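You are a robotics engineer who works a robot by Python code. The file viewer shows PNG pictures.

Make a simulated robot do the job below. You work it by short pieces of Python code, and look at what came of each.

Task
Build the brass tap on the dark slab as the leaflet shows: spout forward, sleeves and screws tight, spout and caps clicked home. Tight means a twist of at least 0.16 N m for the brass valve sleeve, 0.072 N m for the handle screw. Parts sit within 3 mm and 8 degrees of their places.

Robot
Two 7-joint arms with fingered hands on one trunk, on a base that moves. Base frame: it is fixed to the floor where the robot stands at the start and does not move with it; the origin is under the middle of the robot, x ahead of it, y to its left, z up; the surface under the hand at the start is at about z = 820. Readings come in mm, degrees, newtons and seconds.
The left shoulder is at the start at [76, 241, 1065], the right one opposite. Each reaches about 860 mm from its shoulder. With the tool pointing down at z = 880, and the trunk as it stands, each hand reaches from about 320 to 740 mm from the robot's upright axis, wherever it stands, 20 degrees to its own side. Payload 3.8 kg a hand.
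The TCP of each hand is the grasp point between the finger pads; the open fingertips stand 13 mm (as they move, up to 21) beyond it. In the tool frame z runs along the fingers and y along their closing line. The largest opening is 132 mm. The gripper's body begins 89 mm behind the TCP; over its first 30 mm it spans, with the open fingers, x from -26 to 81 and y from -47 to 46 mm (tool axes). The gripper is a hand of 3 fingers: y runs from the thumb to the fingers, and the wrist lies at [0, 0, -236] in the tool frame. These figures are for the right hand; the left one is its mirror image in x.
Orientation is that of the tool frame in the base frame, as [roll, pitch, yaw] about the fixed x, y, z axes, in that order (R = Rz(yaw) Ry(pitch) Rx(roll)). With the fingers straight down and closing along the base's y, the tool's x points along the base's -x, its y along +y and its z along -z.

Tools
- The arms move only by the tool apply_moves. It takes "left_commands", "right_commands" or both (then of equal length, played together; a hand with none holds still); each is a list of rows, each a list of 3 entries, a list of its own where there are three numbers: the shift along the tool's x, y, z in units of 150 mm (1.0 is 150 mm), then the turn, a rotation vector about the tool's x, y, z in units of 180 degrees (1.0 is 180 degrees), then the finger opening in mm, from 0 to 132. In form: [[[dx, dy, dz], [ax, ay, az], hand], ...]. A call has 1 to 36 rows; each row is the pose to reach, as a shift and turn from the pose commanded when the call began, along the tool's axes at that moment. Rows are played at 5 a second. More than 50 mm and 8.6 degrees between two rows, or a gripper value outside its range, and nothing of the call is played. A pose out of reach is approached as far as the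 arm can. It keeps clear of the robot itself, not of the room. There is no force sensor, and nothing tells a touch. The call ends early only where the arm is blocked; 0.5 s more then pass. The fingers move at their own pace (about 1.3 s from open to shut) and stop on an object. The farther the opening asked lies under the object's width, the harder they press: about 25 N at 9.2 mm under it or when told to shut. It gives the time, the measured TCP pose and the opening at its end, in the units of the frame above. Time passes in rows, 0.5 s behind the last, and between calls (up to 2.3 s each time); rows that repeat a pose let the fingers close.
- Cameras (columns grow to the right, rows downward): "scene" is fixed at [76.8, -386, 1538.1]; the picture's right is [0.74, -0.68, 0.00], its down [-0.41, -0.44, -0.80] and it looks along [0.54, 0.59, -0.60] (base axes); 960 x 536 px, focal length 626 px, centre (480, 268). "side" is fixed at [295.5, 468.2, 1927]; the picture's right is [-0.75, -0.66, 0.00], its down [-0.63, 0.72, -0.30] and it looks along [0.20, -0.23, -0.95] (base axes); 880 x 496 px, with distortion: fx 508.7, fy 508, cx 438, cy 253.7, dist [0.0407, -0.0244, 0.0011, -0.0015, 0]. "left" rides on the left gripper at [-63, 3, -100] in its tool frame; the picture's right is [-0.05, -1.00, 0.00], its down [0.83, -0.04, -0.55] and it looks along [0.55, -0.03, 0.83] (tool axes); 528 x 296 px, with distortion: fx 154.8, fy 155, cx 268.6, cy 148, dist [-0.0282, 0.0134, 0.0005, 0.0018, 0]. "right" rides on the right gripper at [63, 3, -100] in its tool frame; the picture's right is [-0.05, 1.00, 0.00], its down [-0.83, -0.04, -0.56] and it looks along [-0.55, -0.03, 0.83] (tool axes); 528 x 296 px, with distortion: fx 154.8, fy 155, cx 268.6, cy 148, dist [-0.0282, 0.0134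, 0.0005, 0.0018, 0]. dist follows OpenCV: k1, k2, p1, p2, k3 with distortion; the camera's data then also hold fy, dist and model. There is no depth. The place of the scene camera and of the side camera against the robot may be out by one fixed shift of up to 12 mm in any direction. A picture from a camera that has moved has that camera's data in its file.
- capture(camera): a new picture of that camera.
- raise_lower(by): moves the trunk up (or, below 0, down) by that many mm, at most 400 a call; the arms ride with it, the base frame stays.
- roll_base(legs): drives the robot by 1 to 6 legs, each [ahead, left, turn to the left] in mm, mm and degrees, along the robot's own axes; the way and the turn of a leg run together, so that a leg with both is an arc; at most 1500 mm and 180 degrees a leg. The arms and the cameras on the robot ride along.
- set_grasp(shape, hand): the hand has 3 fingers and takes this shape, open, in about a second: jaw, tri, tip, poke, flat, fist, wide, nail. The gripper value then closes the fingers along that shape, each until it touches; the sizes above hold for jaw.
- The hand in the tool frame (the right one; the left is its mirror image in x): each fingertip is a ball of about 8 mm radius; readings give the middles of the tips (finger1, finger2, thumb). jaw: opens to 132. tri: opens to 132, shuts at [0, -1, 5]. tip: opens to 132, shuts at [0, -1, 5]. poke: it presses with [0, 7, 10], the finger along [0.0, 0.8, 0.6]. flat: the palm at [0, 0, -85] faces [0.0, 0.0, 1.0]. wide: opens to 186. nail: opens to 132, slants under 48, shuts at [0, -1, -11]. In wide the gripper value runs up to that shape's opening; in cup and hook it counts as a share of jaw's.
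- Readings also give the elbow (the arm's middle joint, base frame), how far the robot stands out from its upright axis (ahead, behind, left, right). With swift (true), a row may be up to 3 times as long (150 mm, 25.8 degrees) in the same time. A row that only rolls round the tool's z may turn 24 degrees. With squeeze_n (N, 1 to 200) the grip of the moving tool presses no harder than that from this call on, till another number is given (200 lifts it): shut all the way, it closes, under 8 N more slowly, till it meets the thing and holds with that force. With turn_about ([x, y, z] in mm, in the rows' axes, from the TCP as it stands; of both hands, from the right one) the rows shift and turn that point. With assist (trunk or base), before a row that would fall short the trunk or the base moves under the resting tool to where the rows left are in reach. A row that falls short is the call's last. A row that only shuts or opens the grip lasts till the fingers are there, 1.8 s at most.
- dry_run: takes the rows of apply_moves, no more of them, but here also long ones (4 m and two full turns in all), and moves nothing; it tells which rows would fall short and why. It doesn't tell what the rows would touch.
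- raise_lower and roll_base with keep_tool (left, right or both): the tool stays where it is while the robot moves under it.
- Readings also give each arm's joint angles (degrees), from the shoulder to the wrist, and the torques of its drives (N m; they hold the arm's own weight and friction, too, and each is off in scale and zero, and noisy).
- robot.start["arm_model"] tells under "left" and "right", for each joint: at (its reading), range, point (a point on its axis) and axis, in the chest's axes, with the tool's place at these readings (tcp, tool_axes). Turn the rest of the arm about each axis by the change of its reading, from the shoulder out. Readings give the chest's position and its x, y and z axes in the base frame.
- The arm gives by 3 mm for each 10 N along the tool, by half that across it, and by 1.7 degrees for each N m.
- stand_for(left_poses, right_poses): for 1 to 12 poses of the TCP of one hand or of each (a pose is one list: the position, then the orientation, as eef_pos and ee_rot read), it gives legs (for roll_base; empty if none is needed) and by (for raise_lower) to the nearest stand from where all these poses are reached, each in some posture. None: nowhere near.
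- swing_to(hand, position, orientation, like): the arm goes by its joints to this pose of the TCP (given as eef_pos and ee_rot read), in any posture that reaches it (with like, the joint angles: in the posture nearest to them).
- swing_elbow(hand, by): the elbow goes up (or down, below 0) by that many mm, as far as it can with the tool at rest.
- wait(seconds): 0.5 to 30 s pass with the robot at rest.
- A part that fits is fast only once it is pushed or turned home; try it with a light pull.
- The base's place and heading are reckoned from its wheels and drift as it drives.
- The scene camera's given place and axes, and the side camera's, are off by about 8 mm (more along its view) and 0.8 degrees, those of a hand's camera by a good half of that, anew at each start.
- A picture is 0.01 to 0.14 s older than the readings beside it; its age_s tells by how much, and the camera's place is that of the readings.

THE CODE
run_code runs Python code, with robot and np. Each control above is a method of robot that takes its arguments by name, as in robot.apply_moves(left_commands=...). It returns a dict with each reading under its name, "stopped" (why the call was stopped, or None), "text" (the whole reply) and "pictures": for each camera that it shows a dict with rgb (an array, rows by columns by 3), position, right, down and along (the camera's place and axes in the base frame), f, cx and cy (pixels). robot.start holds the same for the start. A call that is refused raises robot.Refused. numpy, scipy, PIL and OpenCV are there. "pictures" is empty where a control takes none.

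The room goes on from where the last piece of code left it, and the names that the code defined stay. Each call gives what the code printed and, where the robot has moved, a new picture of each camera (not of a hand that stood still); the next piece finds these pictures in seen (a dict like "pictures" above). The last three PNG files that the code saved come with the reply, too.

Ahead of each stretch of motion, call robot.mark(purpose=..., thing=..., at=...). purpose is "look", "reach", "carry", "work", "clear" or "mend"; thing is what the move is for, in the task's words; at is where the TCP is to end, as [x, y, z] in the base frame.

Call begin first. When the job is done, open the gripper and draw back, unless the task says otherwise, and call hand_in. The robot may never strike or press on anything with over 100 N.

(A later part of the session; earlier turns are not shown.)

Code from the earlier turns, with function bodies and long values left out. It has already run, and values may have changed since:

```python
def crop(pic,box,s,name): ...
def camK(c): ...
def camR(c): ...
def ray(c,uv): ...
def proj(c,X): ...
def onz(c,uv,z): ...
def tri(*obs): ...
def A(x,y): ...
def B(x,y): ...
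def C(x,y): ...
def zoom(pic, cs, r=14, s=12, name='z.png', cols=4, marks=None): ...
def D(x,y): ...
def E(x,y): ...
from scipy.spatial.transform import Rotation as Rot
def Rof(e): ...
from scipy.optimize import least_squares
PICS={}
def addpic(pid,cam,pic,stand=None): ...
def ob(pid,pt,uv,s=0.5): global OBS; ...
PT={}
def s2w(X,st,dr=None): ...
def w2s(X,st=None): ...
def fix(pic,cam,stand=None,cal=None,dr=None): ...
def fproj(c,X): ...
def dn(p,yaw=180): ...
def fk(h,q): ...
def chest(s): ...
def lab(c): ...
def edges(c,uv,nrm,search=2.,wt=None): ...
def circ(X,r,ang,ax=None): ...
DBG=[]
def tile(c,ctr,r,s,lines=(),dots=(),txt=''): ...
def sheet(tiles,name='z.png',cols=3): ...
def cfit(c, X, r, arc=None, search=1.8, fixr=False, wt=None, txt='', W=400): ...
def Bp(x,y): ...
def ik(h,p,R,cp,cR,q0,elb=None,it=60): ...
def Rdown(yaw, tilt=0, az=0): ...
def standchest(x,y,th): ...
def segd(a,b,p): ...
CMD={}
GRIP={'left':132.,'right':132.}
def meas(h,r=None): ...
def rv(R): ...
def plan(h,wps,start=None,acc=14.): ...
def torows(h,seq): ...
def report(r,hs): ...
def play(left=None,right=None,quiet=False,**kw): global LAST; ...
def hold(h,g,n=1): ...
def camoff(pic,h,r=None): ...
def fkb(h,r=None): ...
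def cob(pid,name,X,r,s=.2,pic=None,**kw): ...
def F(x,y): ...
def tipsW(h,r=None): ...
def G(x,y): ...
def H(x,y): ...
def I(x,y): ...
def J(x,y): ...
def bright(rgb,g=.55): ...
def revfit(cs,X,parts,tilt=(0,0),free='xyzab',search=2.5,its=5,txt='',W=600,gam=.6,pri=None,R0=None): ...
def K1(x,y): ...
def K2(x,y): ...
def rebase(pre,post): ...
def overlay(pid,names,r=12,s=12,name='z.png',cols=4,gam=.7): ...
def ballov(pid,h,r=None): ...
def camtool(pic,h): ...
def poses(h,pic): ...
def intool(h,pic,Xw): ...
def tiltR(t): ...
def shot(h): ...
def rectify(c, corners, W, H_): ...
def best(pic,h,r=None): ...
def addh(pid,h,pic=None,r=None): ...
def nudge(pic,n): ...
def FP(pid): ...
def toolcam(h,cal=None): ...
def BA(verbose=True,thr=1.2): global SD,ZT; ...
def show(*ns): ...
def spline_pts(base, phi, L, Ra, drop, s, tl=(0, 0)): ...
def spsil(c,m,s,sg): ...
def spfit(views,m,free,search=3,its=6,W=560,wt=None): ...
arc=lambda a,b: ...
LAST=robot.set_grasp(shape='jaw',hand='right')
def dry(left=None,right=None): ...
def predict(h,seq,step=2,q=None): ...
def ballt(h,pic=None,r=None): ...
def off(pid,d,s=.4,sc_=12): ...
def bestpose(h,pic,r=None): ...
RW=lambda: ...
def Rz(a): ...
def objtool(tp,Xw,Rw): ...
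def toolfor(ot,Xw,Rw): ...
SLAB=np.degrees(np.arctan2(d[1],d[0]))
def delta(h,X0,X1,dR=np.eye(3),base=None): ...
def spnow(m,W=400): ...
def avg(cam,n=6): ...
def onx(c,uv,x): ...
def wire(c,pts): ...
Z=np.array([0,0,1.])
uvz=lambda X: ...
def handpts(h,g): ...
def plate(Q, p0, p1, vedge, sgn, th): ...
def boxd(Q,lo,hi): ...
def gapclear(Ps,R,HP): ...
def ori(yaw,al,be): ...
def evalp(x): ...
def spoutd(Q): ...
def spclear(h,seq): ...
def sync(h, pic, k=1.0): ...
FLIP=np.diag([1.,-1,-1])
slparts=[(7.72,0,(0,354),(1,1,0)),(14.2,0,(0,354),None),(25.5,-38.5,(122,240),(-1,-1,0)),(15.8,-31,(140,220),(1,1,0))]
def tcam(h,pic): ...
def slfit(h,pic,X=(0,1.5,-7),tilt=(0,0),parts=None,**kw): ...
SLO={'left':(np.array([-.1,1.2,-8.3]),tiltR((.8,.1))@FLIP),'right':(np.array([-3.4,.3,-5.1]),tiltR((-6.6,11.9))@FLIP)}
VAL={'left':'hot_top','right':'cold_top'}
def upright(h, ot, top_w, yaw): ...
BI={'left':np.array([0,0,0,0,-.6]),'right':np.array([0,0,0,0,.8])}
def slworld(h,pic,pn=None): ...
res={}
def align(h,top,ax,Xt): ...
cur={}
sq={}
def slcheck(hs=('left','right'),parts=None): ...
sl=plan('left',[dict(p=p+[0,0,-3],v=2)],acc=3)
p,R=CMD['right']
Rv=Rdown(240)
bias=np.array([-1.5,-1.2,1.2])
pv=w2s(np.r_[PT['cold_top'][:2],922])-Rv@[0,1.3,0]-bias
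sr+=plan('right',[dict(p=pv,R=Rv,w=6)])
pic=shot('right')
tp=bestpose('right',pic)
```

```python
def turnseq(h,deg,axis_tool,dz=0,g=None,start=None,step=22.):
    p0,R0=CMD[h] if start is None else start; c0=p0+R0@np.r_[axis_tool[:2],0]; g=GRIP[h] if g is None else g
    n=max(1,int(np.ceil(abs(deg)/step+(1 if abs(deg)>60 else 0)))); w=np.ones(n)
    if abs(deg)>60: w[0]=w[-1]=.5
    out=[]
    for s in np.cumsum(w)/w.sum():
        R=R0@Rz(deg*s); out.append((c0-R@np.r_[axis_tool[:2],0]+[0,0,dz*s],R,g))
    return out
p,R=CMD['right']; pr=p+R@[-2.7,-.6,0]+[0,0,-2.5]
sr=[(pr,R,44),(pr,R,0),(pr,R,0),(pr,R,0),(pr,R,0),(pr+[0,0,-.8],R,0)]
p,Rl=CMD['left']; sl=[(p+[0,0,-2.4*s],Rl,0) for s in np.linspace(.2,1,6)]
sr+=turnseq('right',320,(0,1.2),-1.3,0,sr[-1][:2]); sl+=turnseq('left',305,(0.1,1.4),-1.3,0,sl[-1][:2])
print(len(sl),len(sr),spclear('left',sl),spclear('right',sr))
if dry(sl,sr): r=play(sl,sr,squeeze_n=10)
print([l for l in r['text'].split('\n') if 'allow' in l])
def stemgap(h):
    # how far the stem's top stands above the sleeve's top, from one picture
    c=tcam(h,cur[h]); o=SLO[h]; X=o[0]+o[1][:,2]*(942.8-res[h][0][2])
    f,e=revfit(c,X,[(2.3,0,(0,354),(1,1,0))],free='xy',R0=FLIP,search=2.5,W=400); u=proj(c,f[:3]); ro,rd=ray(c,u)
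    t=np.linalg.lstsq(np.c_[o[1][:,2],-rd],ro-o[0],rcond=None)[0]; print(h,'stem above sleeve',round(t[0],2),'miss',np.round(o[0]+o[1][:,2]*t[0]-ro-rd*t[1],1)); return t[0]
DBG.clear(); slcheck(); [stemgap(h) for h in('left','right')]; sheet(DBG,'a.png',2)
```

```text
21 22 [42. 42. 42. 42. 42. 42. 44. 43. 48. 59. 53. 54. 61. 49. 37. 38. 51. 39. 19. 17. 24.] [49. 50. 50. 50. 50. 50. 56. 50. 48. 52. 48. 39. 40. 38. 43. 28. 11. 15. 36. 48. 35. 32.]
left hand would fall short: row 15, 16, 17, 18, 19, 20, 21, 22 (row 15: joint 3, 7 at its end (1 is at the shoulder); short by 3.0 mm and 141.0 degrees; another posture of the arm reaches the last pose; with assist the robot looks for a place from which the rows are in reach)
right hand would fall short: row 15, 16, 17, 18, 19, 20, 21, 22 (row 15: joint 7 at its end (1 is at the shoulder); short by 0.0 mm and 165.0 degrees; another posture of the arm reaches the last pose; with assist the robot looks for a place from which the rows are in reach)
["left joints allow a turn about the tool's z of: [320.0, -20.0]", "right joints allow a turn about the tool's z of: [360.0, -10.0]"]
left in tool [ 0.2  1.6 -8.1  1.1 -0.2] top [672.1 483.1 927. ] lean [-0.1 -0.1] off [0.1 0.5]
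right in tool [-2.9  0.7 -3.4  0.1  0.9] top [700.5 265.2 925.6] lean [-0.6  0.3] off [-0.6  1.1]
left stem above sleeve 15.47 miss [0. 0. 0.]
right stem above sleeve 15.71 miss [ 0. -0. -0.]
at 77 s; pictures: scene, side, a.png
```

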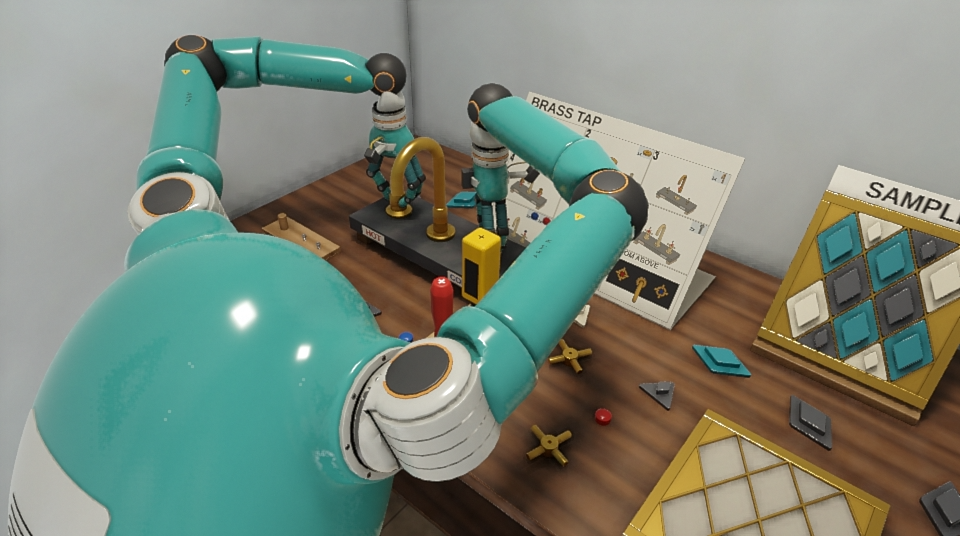

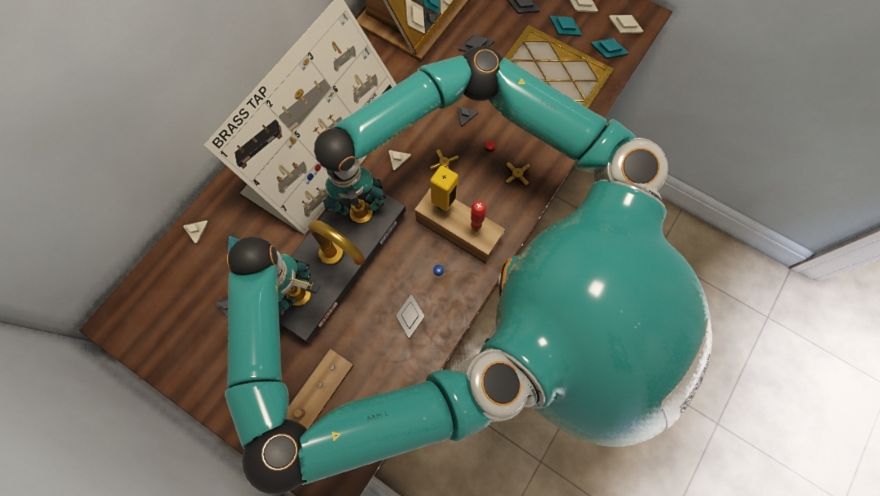

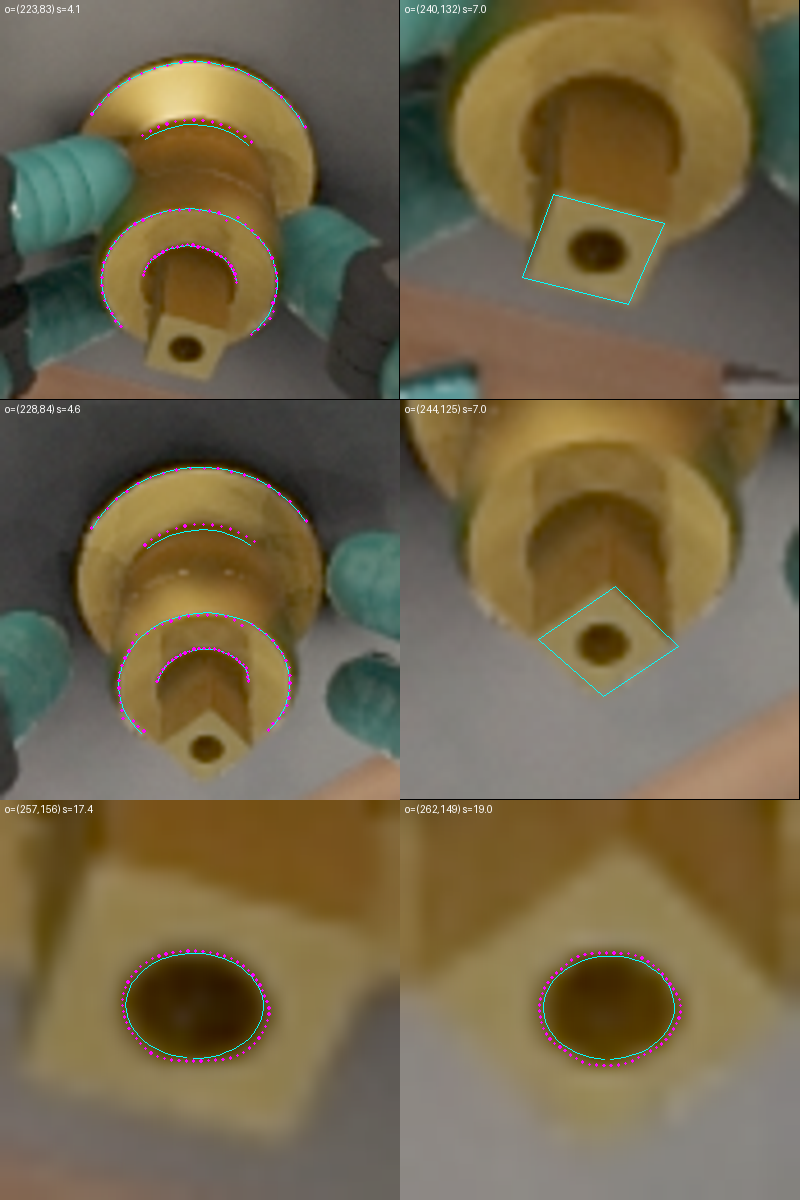

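```python
def torows(h,seq):
    p0,R0=CMD[h]; out=[]; prev=np.zeros(3)
    for p,R,g in seq:
        v=rv(R0.T@R); n=np.linalg.norm(v)
        if n>1e-6: v=min([v/n*(n+360*k) for k in(-1,0,1)],key=lambda c:np.linalg.norm(c-prev))
        prev=v; out.append([(R0.T@(p-p0)/150).tolist(),(v/180).tolist(),float(g)])
    return out
p,R=CMD['right']; pr=p+R@[-2.7,-.6,0]+[0,0,-1.5]
sr=[(pr,R,44),(pr,R,0),(pr,R,0),(pr,R,0),(pr,R,0),(pr+[0,0,-.8],R,0)]
p,Rl=CMD['left']; sl=[(p+[0,0,-.5],Rl,0)]*6
sr+=turnseq('right',320,(0,1.2),-1.3,0,sr[-1][:2]); sl+=turnseq('left',305,(0.1,1.4),-1.3,0,sl[-1][:2])
if dry(sl,sr):
    r=play(sl,sr,squeeze_n=10); print([l for l in r['text'].split('\n') if 'allow' in l])
    SLO['right']=(np.array([0,1.3,-6.5]),FLIP.copy())
    DBG.clear(); slcheck(); [stemgap(h) for h in('left','right')]; sheet(DBG,'a.png',2)
```

```text
every row is in reach
left t=82.1 p=[675.4 484.4 918.7] err=[0.1 1.2 1.4] rerr=[0.12, 0.31, 0.21] w=23.6 elb=[430.6, 659.1, 1153.3]
   q=[115.8, 84.2, -79.6, 104.8, -76.5, 88.0, -152.0] tips=[[-11.4, 18.9, 4.9], [11.5, 18.2, 6.0], [-0.2, -20.9, 4.3]]
   tq=[11.21, 3.25, 6.02, -0.88, 0.12, 0.23, 0.03]
right t=82.1 p=[703.9 265.9 918. ] err=[-0.6 -2.8  0.8] rerr=[-0.09, 0.49, -0.4] w=24.6 elb=[587.3, 6.7, 1233.1]
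   q=[146.6, 27.1, -111.4, 75.4, 130.2, -70.6, 150.2] tips=[[11.6, 20.8, 5.7], [-12.0, 19.3, 4.8], [1.2, -20.0, 3.4]]
   tq=[15.11, 6.69, 4.16, -4.85, -0.36, 0.58, 0.11]
["left joints allow a turn about the tool's z of: [20.0, -320.0]", "right joints allow a turn about the tool's z of: [40.0, -330.0]"]
left in tool [-0.1  0.9 -7.9  0.8  0.9] top [671.7 483.2 925.6] lean [ 0.1 -0.3] off [-0.3  0.6]
right in tool [ 0.3  1.8 -7.1 -0.   0.7] top [700.1 263.8 924.6] lean [-0.2 -0.1] off [-1.  -0.2]
left stem above sleeve 16.74 miss [0.  0.1 0. ]
right stem above sleeve 16.93 miss [ 0.   0.1 -0. ]
at 82 s; pictures: scene, right, left, side, a.png
```

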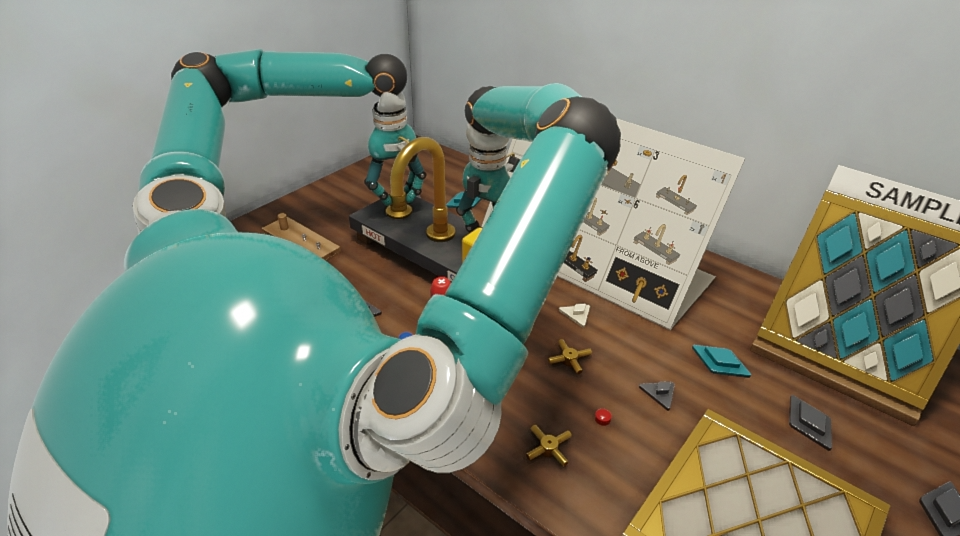

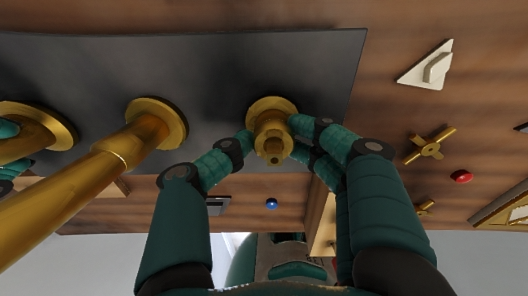

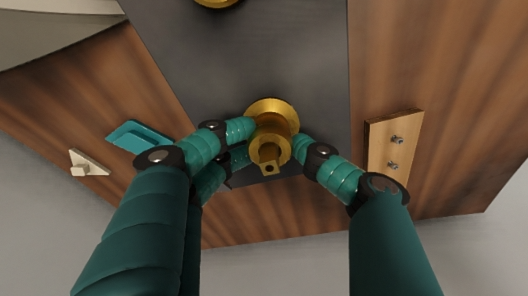

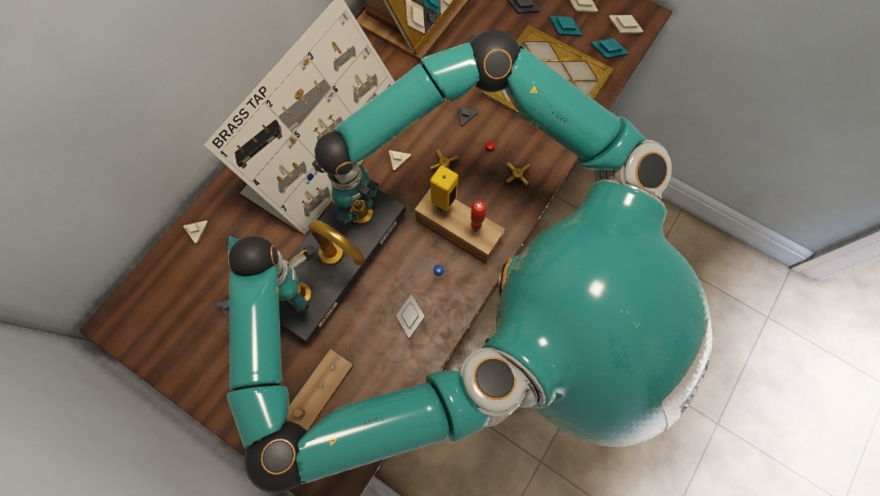

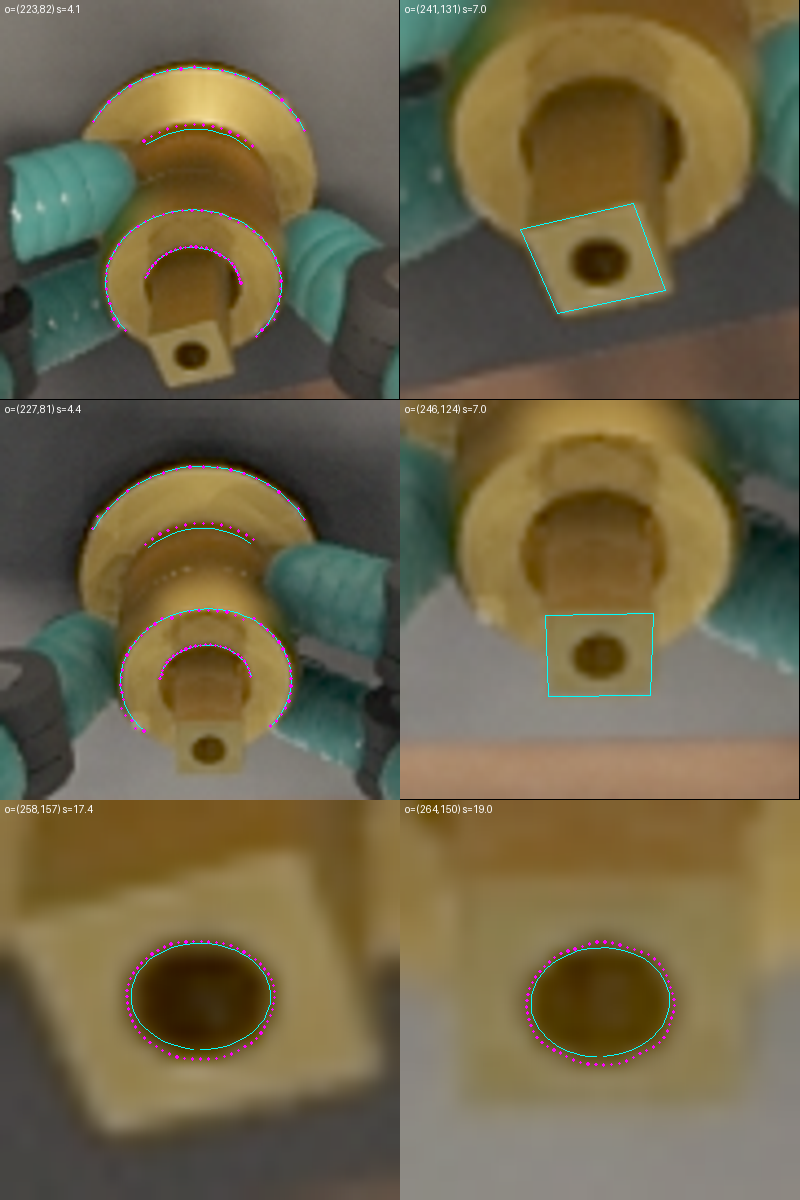

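```python
AX={'left':(0.,1.2),'right':(0.2,1.4)}
def stroke(h,back,fwd,gopen=39,pitch=1.5,shift=np.zeros(3)):
    p,R=CMD[h]; s=[(p,R,gopen)]
    rw=turnseq(h,-back,AX[h],0,gopen,step=23.); rw=[(q+shift*(i+1)/len(rw),Rr,g) for i,(q,Rr,g) in enumerate(rw)]
    s+=rw; s+=[(s[-1][0],s[-1][1],0)]*2
    return s+turnseq(h,fwd,AX[h],-pitch*fwd/360,0,s[-1][:2],step=23.)
def after(hs=('left','right')):
    print([l for l in LAST['text'].split('\n') if 'allow' in l]); DBG.clear(); slcheck(hs); g=[stemgap(h) for h in hs]; sheet(DBG,'a.png',3); return g
sl=stroke('left',312,312,shift=np.array([0,0,.5])); sr=stroke('right',312,312,shift=np.array([0.5,0,.5]))
print(len(sl),spclear('left',sl).min(),spclear('right',sr).min())
if dry(sl,sr): r=play(sl,sr); after()
```

```text
33 17.0 14.0
every row is in reach
left t=91.3 p=[674.8 482.7 916.3] err=[-0.5 -0.5 -0.2] rerr=[-0.14, 0.06, 0.11] w=23.7 elb=[426.6, 660.4, 1156.5]
   q=[118.5, 84.8, -82.5, 105.2, -75.6, 86.8, -152.4] tips=[[-11.8, 20.6, 4.7], [11.7, 20.0, 4.9], [-0.6, -20.5, 4.6]]
   tq=[10.83, 3.99, 6.99, -1.53, -0.02, 0.31, -0.06]
right t=91.3 p=[702.3 266.9 916.5] err=[-2.7 -1.8  0.1] rerr=[-0.02, 0.1, -0.1] w=24.9 elb=[587.3, 6.7, 1233.1]
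   q=[147.4, 27.2, -111.7, 76.0, 130.4, -70.2, 150.3] tips=[[11.6, 20.8, 5.7], [-12.0, 19.3, 4.8], [1.2, -20.0, 3.4]]
   tq=[15.21, 7.86, 4.36, -4.57, -0.59, 0.34, 0.14]
["left joints allow a turn about the tool's z of: [20.0, -320.0]", "right joints allow a turn about the tool's z of: [40.0, -330.0]"]
left in tool [-0.1  1.9 -8.4  0.9  1.2] top [671.4 482.4 924.6] lean [-0.  -0.4] off [-0.6 -0.2]
right in tool [ 0.2  2.  -6.5  0.   0.4] top [699.5 264.3 922.8] lean [-0.3 -0.1] off [-1.6  0.3]
left stem above sleeve 18.12 miss [0.  0.1 0. ]
right stem above sleeve 18.48 miss [0.  0.1 0. ]
at 91 s; pictures: scene, side, a.png
```

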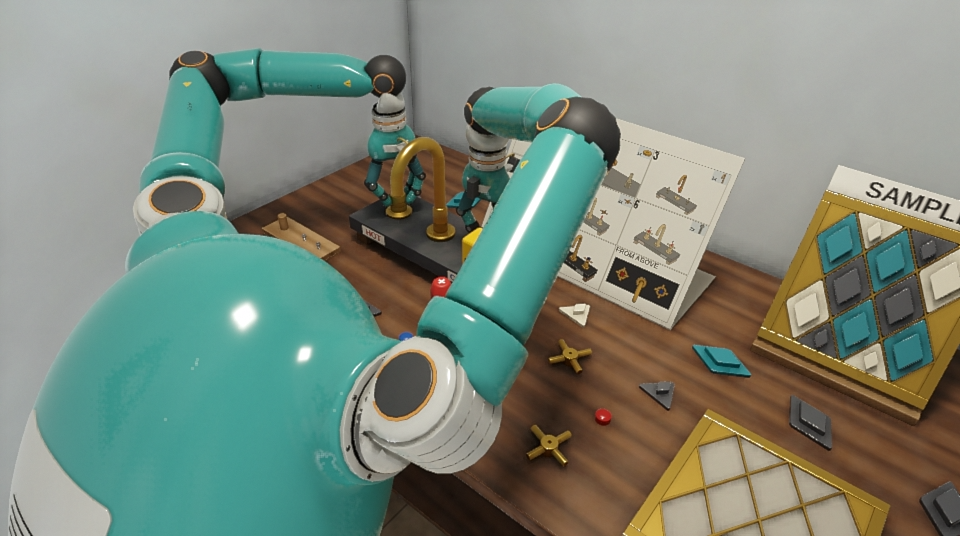

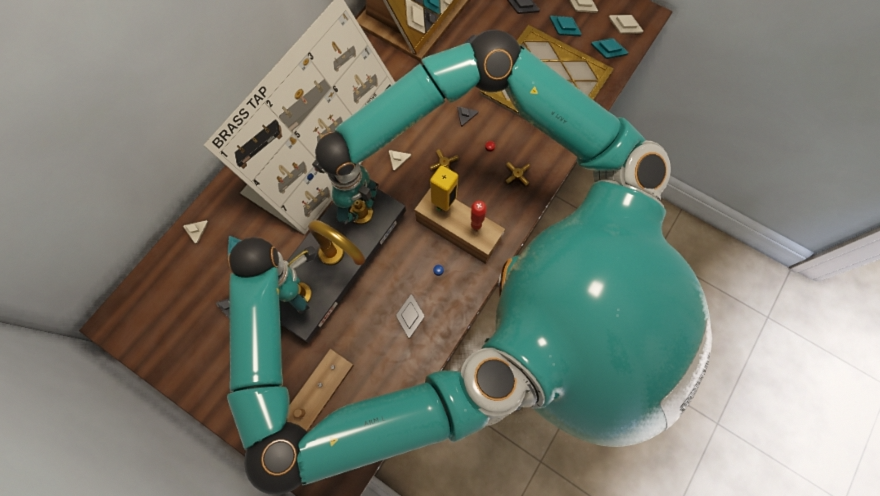

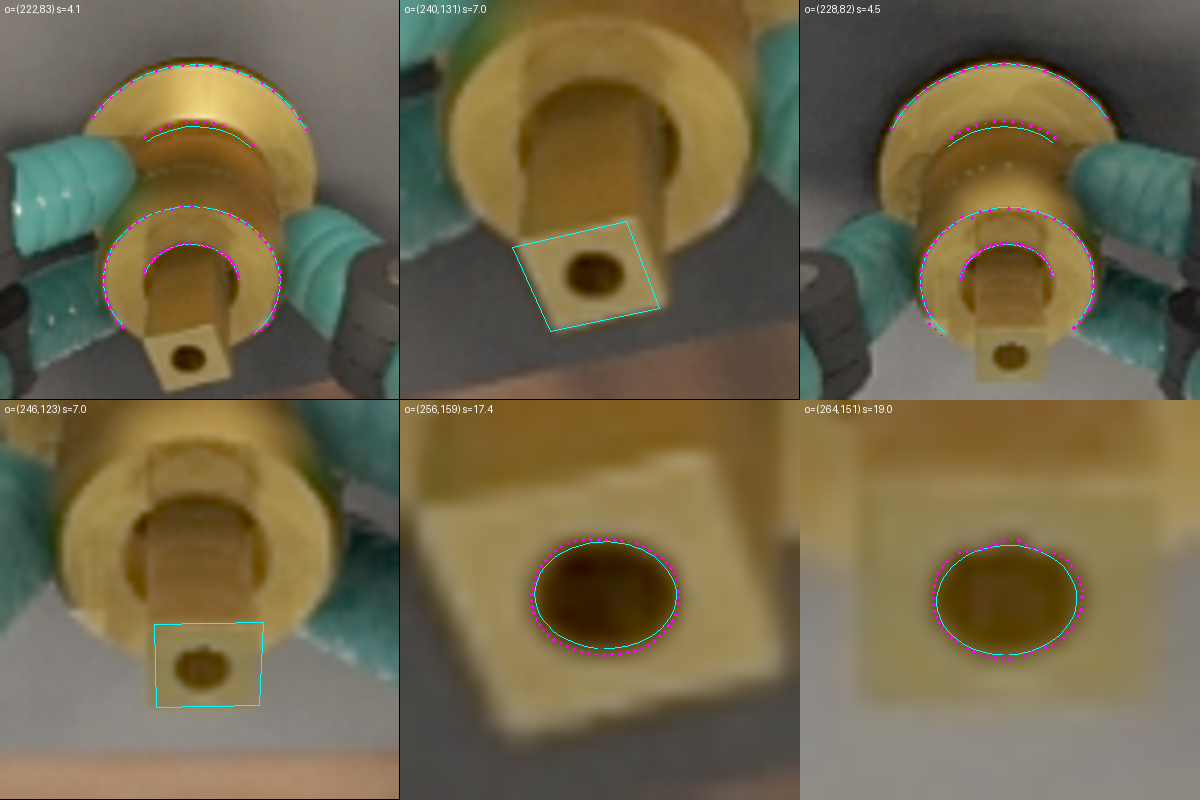

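```python
sl=stroke('left',312,312); sr=stroke('right',312,312)
r=play(sl,sr); after()
```

```text
left t=101.0 p=[675.9 484.5 914.5] err=[ 0.6  1.3 -0.7] rerr=[-0.07, 0.35, 0.2] w=25.3 elb=[426.7, 658.5, 1154.9]
   q=[115.9, 84.2, -80.0, 104.8, -76.5, 87.5, -152.2] tips=[[-11.8, 20.6, 4.7], [12.1, 18.7, 4.9], [0.5, -20.9, 3.5]]
   tq=[11.44, 3.98, 6.48, -1.29, -0.26, -0.13, 0.0]
right t=101.0 p=[702.3 268.  914.8] err=[-2.7 -0.7 -0.3] rerr=[0.13, 0.43, 0.2] w=24.9 elb=[587.7, 5.4, 1233.4]
   q=[146.4, 27.4, -110.8, 75.9, 129.4, -70.5, 150.3] tips=[[11.6, 20.8, 5.7], [-12.1, 19.0, 4.9], [1.2, -20.0, 3.4]]
   tq=[17.01, 7.39, 5.05, -3.53, 0.15, -0.23, 0.21]
["left joints allow a turn about the tool's z of: [20.0, -320.0]", "right joints allow a turn about the tool's z of: [40.0, -330.0]"]
left in tool [-0.5  0.8 -9.   0.8  1.1] top [671.9 483.8 923.1] lean [ 0.1 -0.4] off [-0.1  1.2]
right in tool [ 0.1  1.9 -6.  -0.1  0.6] top [698.9 265.2 921.6] lean [-0.2 -0.1] off [-2.2  1.1]
left stem above sleeve 19.46 miss [0.  0.1 0. ]
right stem above sleeve 19.62 miss [-0.   0.1 -0. ]
at 101 s; pictures: scene, side, a.png
```

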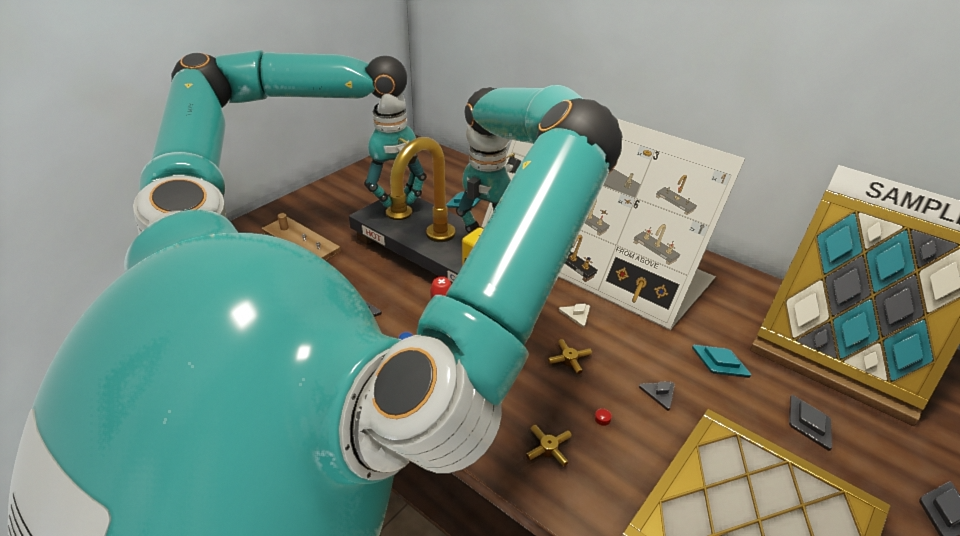

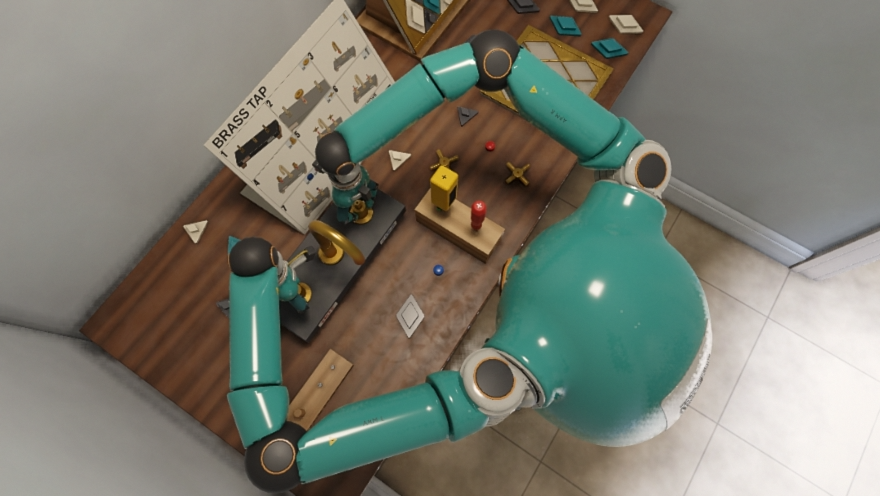

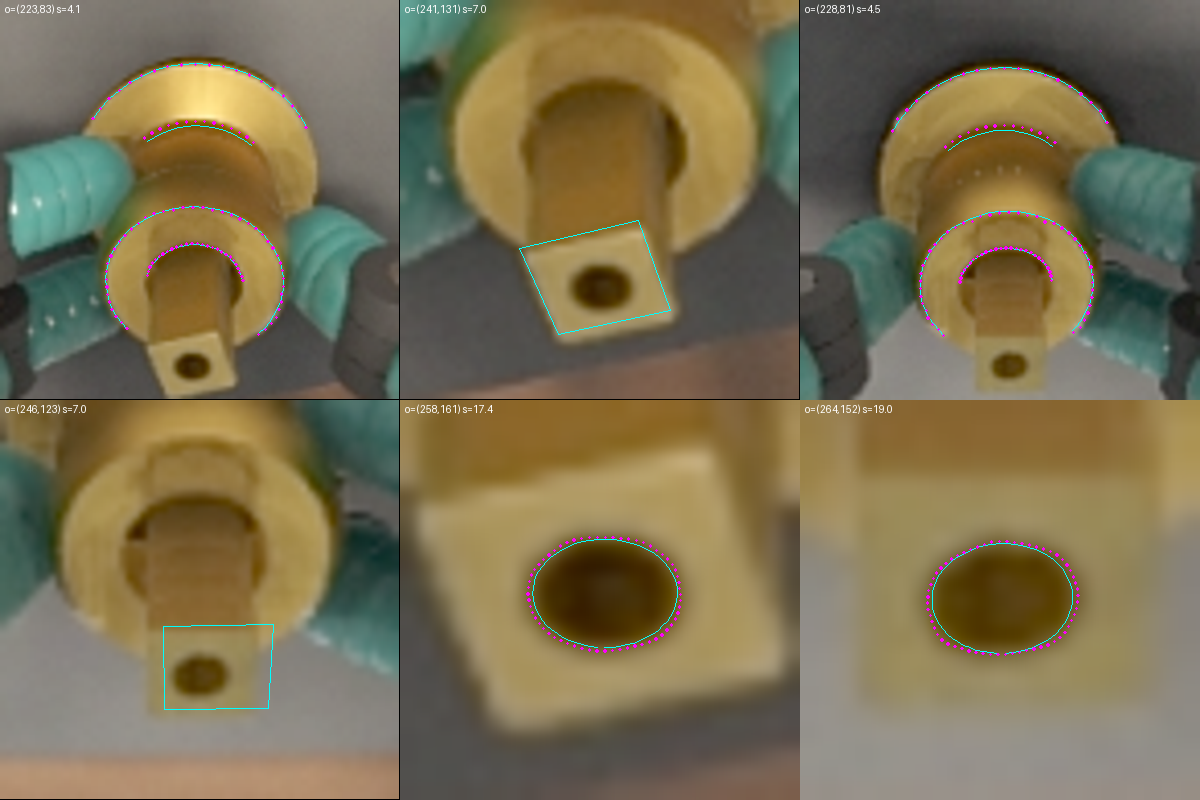

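```python
sl=stroke('left',312,215,pitch=1.0); sr=stroke('right',312,215,pitch=1.0)
r=play(sl,sr); after()
```

```text
left t=109.3 p=[675.4 481.5 915.4] err=[-0.9 -0.2  0.8] rerr=[0.2, 0.42, 0.1] w=23.8 elb=[430.5, 656.8, 1163.6]
   q=[119.2, 84.0, -84.9, 104.9, -75.7, 85.6, -55.1] tips=[[-11.8, 20.6, 4.7], [12.7, 18.4, 5.2], [0.5, -20.9, 3.5]]
   tq=[11.66, 2.79, 6.99, -2.06, -1.01, -0.5, -0.16]
right t=109.3 p=[701.8 268.6 915.7] err=[-2.4  1.8  1.2] rerr=[0.22, -0.04, 0.3] w=22.4 elb=[610.3, -15.2, 1196.7]
   q=[137.1, 29.6, -96.2, 76.6, 115.5, -78.5, 59.5] tips=[[12.6, 16.1, 5.4], [-11.7, 21.9, 6.0], [0.3, -18.6, 3.1]]
   tq=[14.25, 8.99, 3.15, -2.94, -0.5, -1.68, 0.52]
["left joints allow a turn about the tool's z of: [110.0, -230.0]", "right joints allow a turn about the tool's z of: [130.0, -230.0]"]
left in tool [-1.   0.5 -7.7 -0.9  0.7] top [671.9 482.  922.5] lean [ 0.3 -0.3] off [-0.1 -0.6]
right in tool [  2.1   2.5 -12.7   5.2  -6.1] top [699.2 270.8 928.5] lean [3.2 7.2] off [-1.9  6.7]
left stem above sleeve 20.12 miss [-0. -0.  0.]
right stem above sleeve 16.62 miss [-0.2 -1.  -0.1]
at 109 s; pictures: scene, right, left, side, a.png
```

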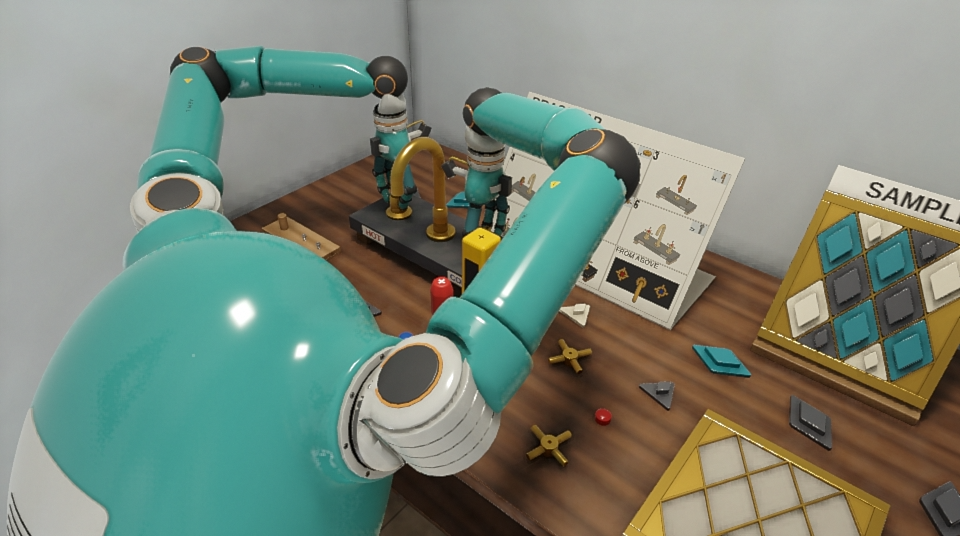

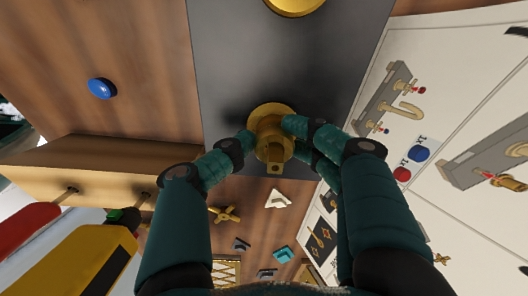

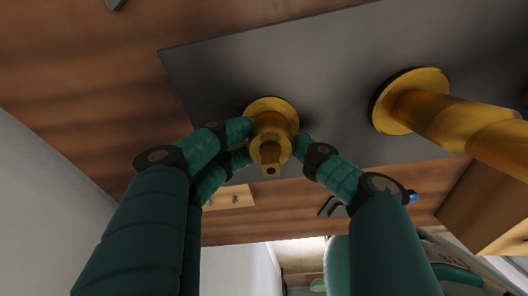

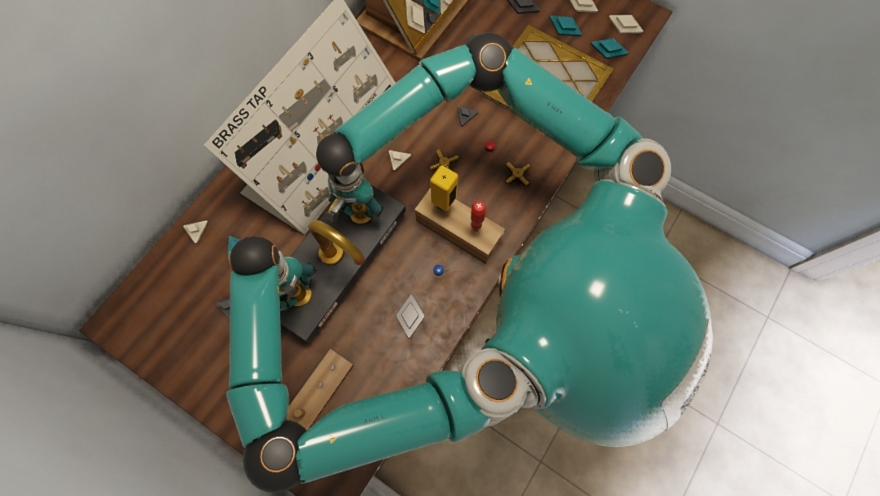

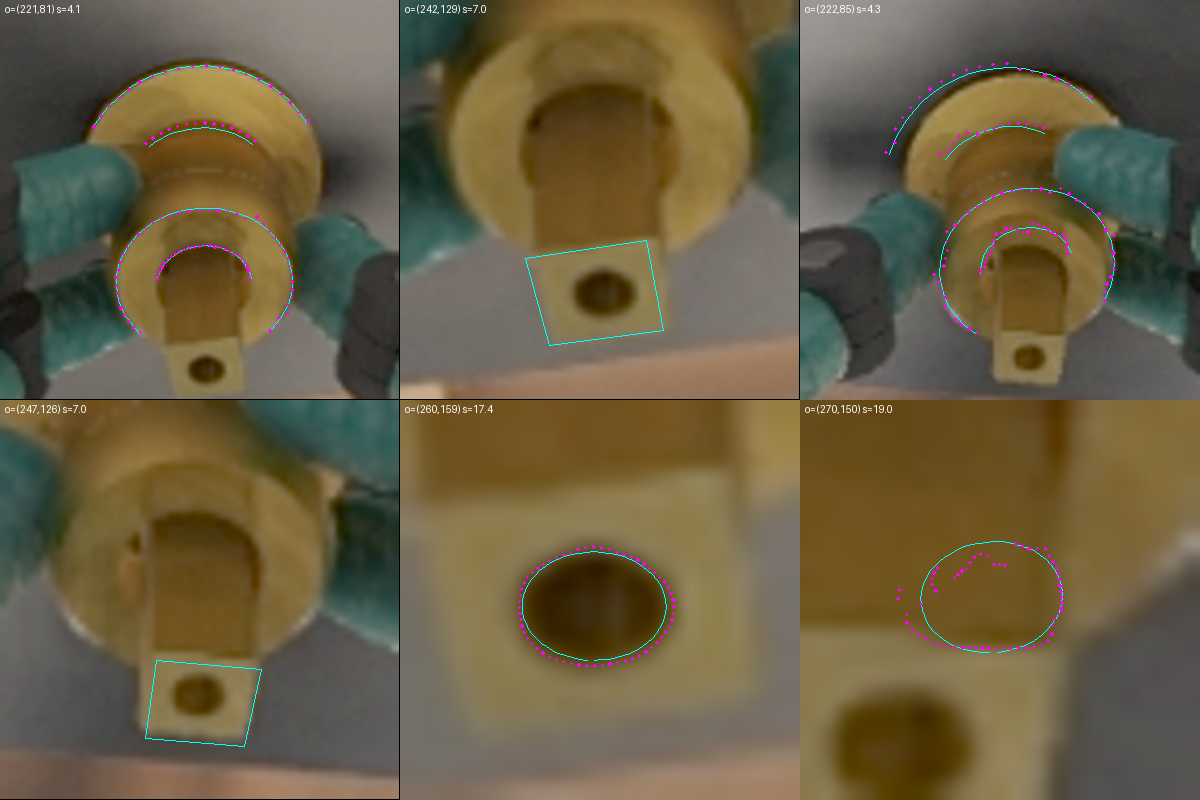

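```python
SLO['right']=(np.array([-3,2.,-6.]),FLIP.copy()); DBG.clear(); slcheck(('right',)); stemgap('right'); D0=list(DBG)
sl=hold('left',0,1)+turnseq('left',25,AX['left'],0,0,step=9)
r=play(sl,squeeze_n=13); after(('left',)); sheet(D0+DBG,'a.png',3)
print([robot.capture(camera='left').get('left_joint torques')])
```

```text
right in tool [-4.1  1.9 -7.3 -0.  -1. ] top [700.5 264.7 923.1] lean [-0.3  0.8] off [-0.6  0.7]
right stem above sleeve 19.65 miss [-0.  -0.1 -0. ]
left t=110.6 p=[672.6 483.7 914.8] err=[-3.2  1.8  0.2] rerr=[-0.08, 0.38, 0.3] w=23.5 elb=[427.3, 658.9, 1158.9]
   q=[117.2, 84.5, -82.3, 105.3, -76.1, 86.3, -79.8] tips=[[-12.4, 20.6, 5.6], [11.8, 14.9, 3.5], [0.3, -19.8, 4.3]]
   tq=[11.45, 2.59, 7.63, -1.84, -0.95, -1.21, -0.37]
["left joints allow a turn about the tool's z of: [90.0, -250.0]"]
left in tool [-3.7  0.5 -7.9 -0.6  1.2] top [671.6 482.6 922. ] lean [ 0.4 -0.2] off [-0.4 -0. ]
left stem above sleeve 20.27 miss [-0. -0.  0.]
[None]
at 111 s; pictures: scene, left, side, a.png
```

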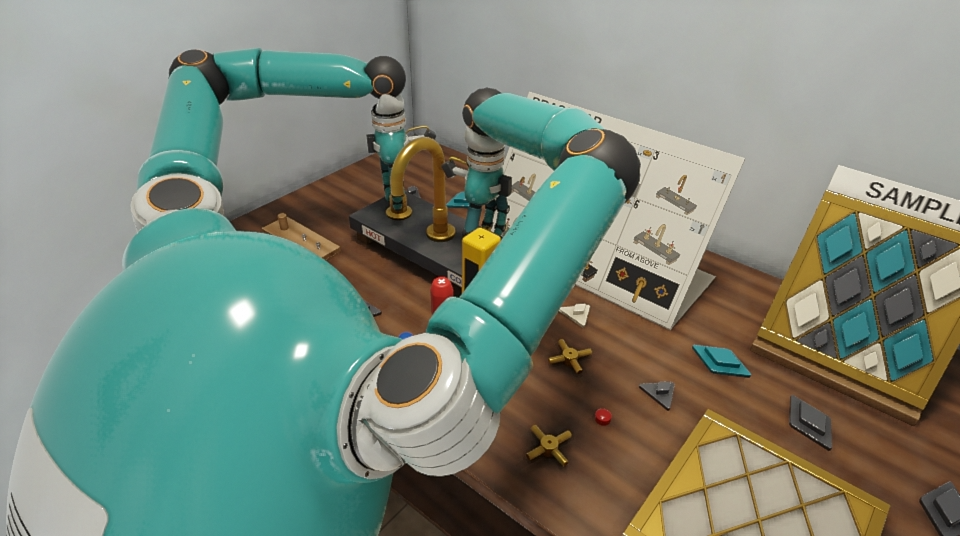

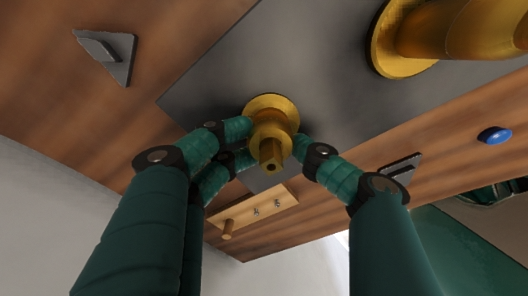

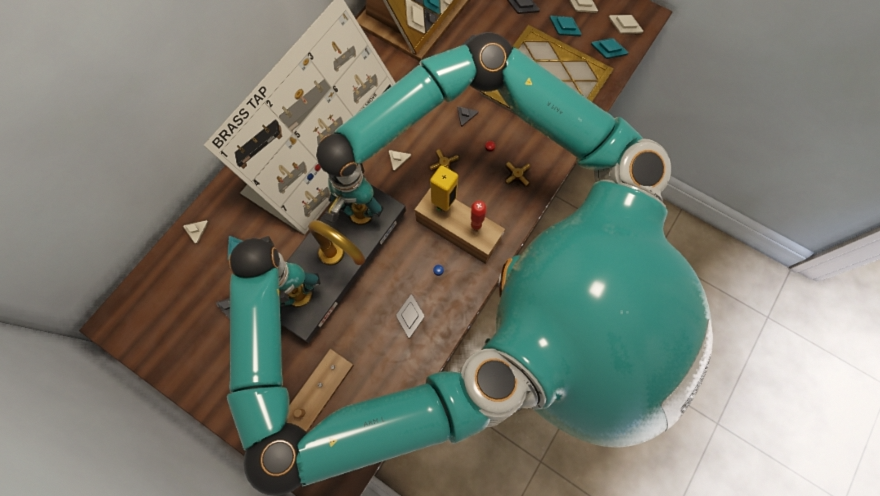

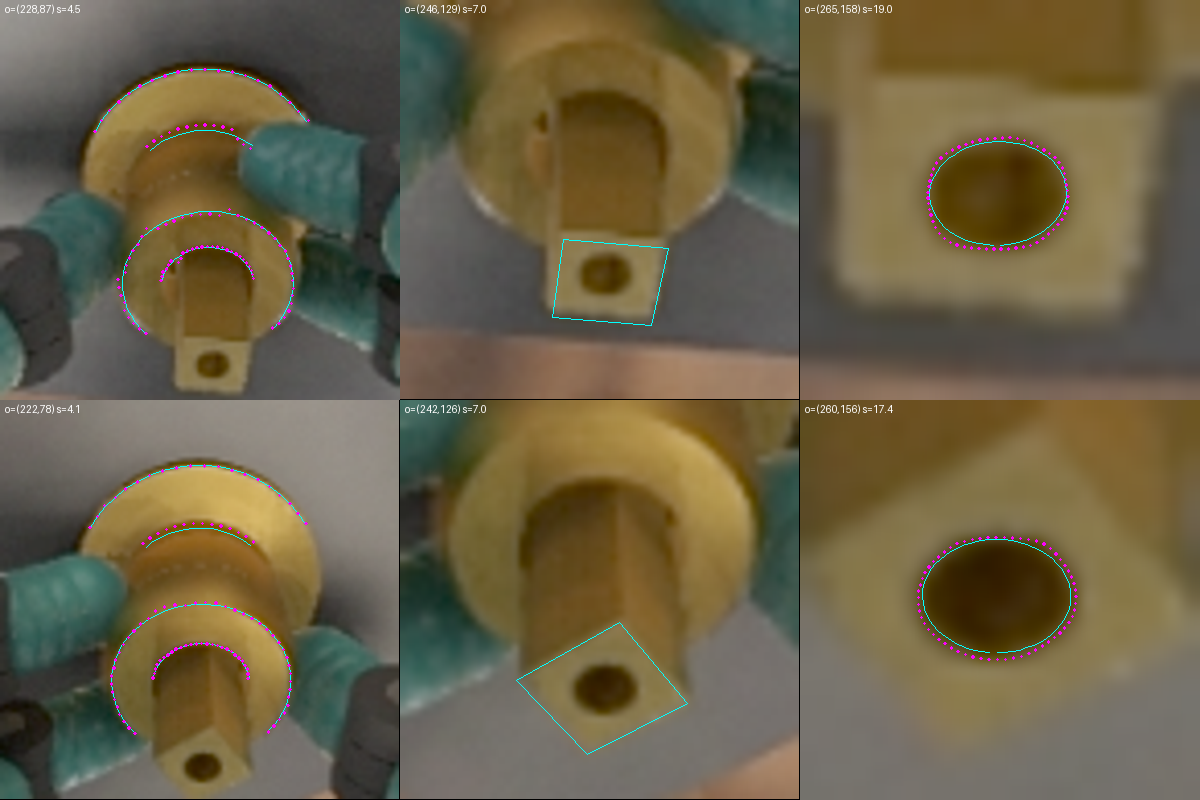

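```python
HG=dict(zs=-6.,rs=4.3,rh=11.6)
def hmodel(c,m,R0=np.eye(3),use=(0,1,2,3),hub=True,s0=17,s1=37):
    Rm=tiltR((m['a'],m['b']))@R0@Rz(m['yaw']); X=np.array([m['x'],m['y'],m['z']]); out=[]
    def add(Q,Qn,Qc):
        uv=fproj(c,Q); t=fproj(c,Qn)-uv; n=np.c_[t[:,1],-t[:,0]]; n/=np.linalg.norm(n,axis=1)[:,None]; n*=np.sign(((uv-fproj(c,Qc))*n).sum(1))[:,None]; out.append((uv,n))
    for k in use:
        d=Rm@Rz(90*k)@[1,0,0]; Pc=X+Rm[:,2]*m['zs']+np.outer(np.linspace(s0,s1,12),d); n=np.cross(d,Pc-c['position']); n/=np.linalg.norm(n,axis=1)[:,None]
        for sg in(1,-1): add(Pc+sg*m['rs']*n,Pc+sg*m['rs']*n+.3*d,Pc)
    if hub:
        for r in(m['rh'],m.get('ri',2.35)):
            ang=np.arange(0,360,10. if r>5 else 20.); add(circ(X,r,ang,Rm),circ(X,r,ang+1,Rm),X[None])
    return out
def hfit(views,m,free,search=2.5,its=6,W=400,R0=np.eye(3),gam=.7,pri={}):
    m=dict(m); m0=dict(m)
    for it in range(its):
        data=[]
        for c,kw in views:
            tg=[]
            for uv,n in hmodel(c,m,R0,**kw):
                d,g=edges(c,uv,n,search if it<3 else 1.1); tg.append((uv+n*d[:,None],n,np.minimum(g/np.median(g),1)))
            data.append(tg)
        def f(q):
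            mm=dict(m);mm.update(zip(free,q))
            return np.concatenate([w*((uv-t)*n).sum(1) for (c,kw),tg in zip(views,data) for (uv,_),(t,n,w) in zip(hmodel(c,mm,R0,**kw),tg)]+[[(mm[k]-m0[k])*w for k,w in pri.items()]])
        rs=least_squares(f,[m[k] for k in free],loss='cauchy',f_scale=.3); m.update(zip(free,map(float,rs.x)))
    for (c,kw),tg in zip(views,data):
        Ls=[u for u,n in hmodel(c,m,R0,**kw)]; al=np.vstack(Ls); u=(al.min(0)+al.max(0))/2; rr=int(np.abs(al-u).max()*1.2+6)
        DBG.append(tile(dict(c,rgb=bright(c['rgb'],gam)),u,rr,W/(2*rr+1),Ls,np.vstack([t[0] for t in tg])))
    print({k:round(float(v),2) for k,v in m.items()},round(float(np.median(np.abs(rs.fun))),2)); return m
def hyaw(c,X,uv): d=onz(c,uv,X[2]-6)-X; return np.degrees(np.arctan2(d[1],d[0])),np.hypot(d[0],d[1])
print(hyaw(FP('side0'),PT['h2'],C(444,238)),hyaw(FP('side0'),PT['h2'],C(268,310)),hyaw(FP('side0'),PT['h1'],C(760,402)),hyaw(FP('side0'),PT['h1'],C(768,282)))
DBG.clear()
H2=dict(zip('xyz',PT['h2']),yaw=hyaw(FP('side0'),PT['h2'],C(444,238))[0],a=0,b=0,ri=2.35,**HG)
H2=hfit([(FP('right1'),{}),(FP('right2'),dict(use=(0,1,2))),(FP('right3'),{}),(FP('right0'),{})],H2,['x','y','yaw','zs','rs','rh','ri'])
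H1=dict(H2,**dict(zip('xyz',PT['h1'])),yaw=hyaw(FP('side0'),PT['h1'],C(760,402))[0])
H1=hfit([(FP('right3'),{}),(FP('right0'),{}),(FP('scene9'),{})],H1,['x','y','yaw'])
sheet(DBG,'a.png',4); crop(bright(PICS['right2']['pic']['rgb'],.6),(0,45,135,160),9,'b.png')
```

```text
(np.float64(-113.37811984508917), np.float64(37.056075456730426)) (np.float64(64.135042009816), np.float64(34.296942851261456)) (np.float64(79.69496409705332), np.float64(33.865892836768374)) (np.float64(-10.651587517714907), np.float64(34.874939328596795))
{'x': 662.49, 'y': 29.22, 'z': 838.61, 'yaw': -114.8, 'a': 0.0, 'b': 0.0, 'ri': 2.7, 'zs': -6.75, 'rs': 4.75, 'rh': 11.78} 0.2
{'x': 511.64, 'y': -62.86, 'z': 838.58, 'yaw': 80.09, 'a': 0.0, 'b': 0.0, 'ri': 2.7, 'zs': -6.75, 'rs': 4.75, 'rh': 11.78} 0.27
at 111 s; pictures: a.png, b.png
```

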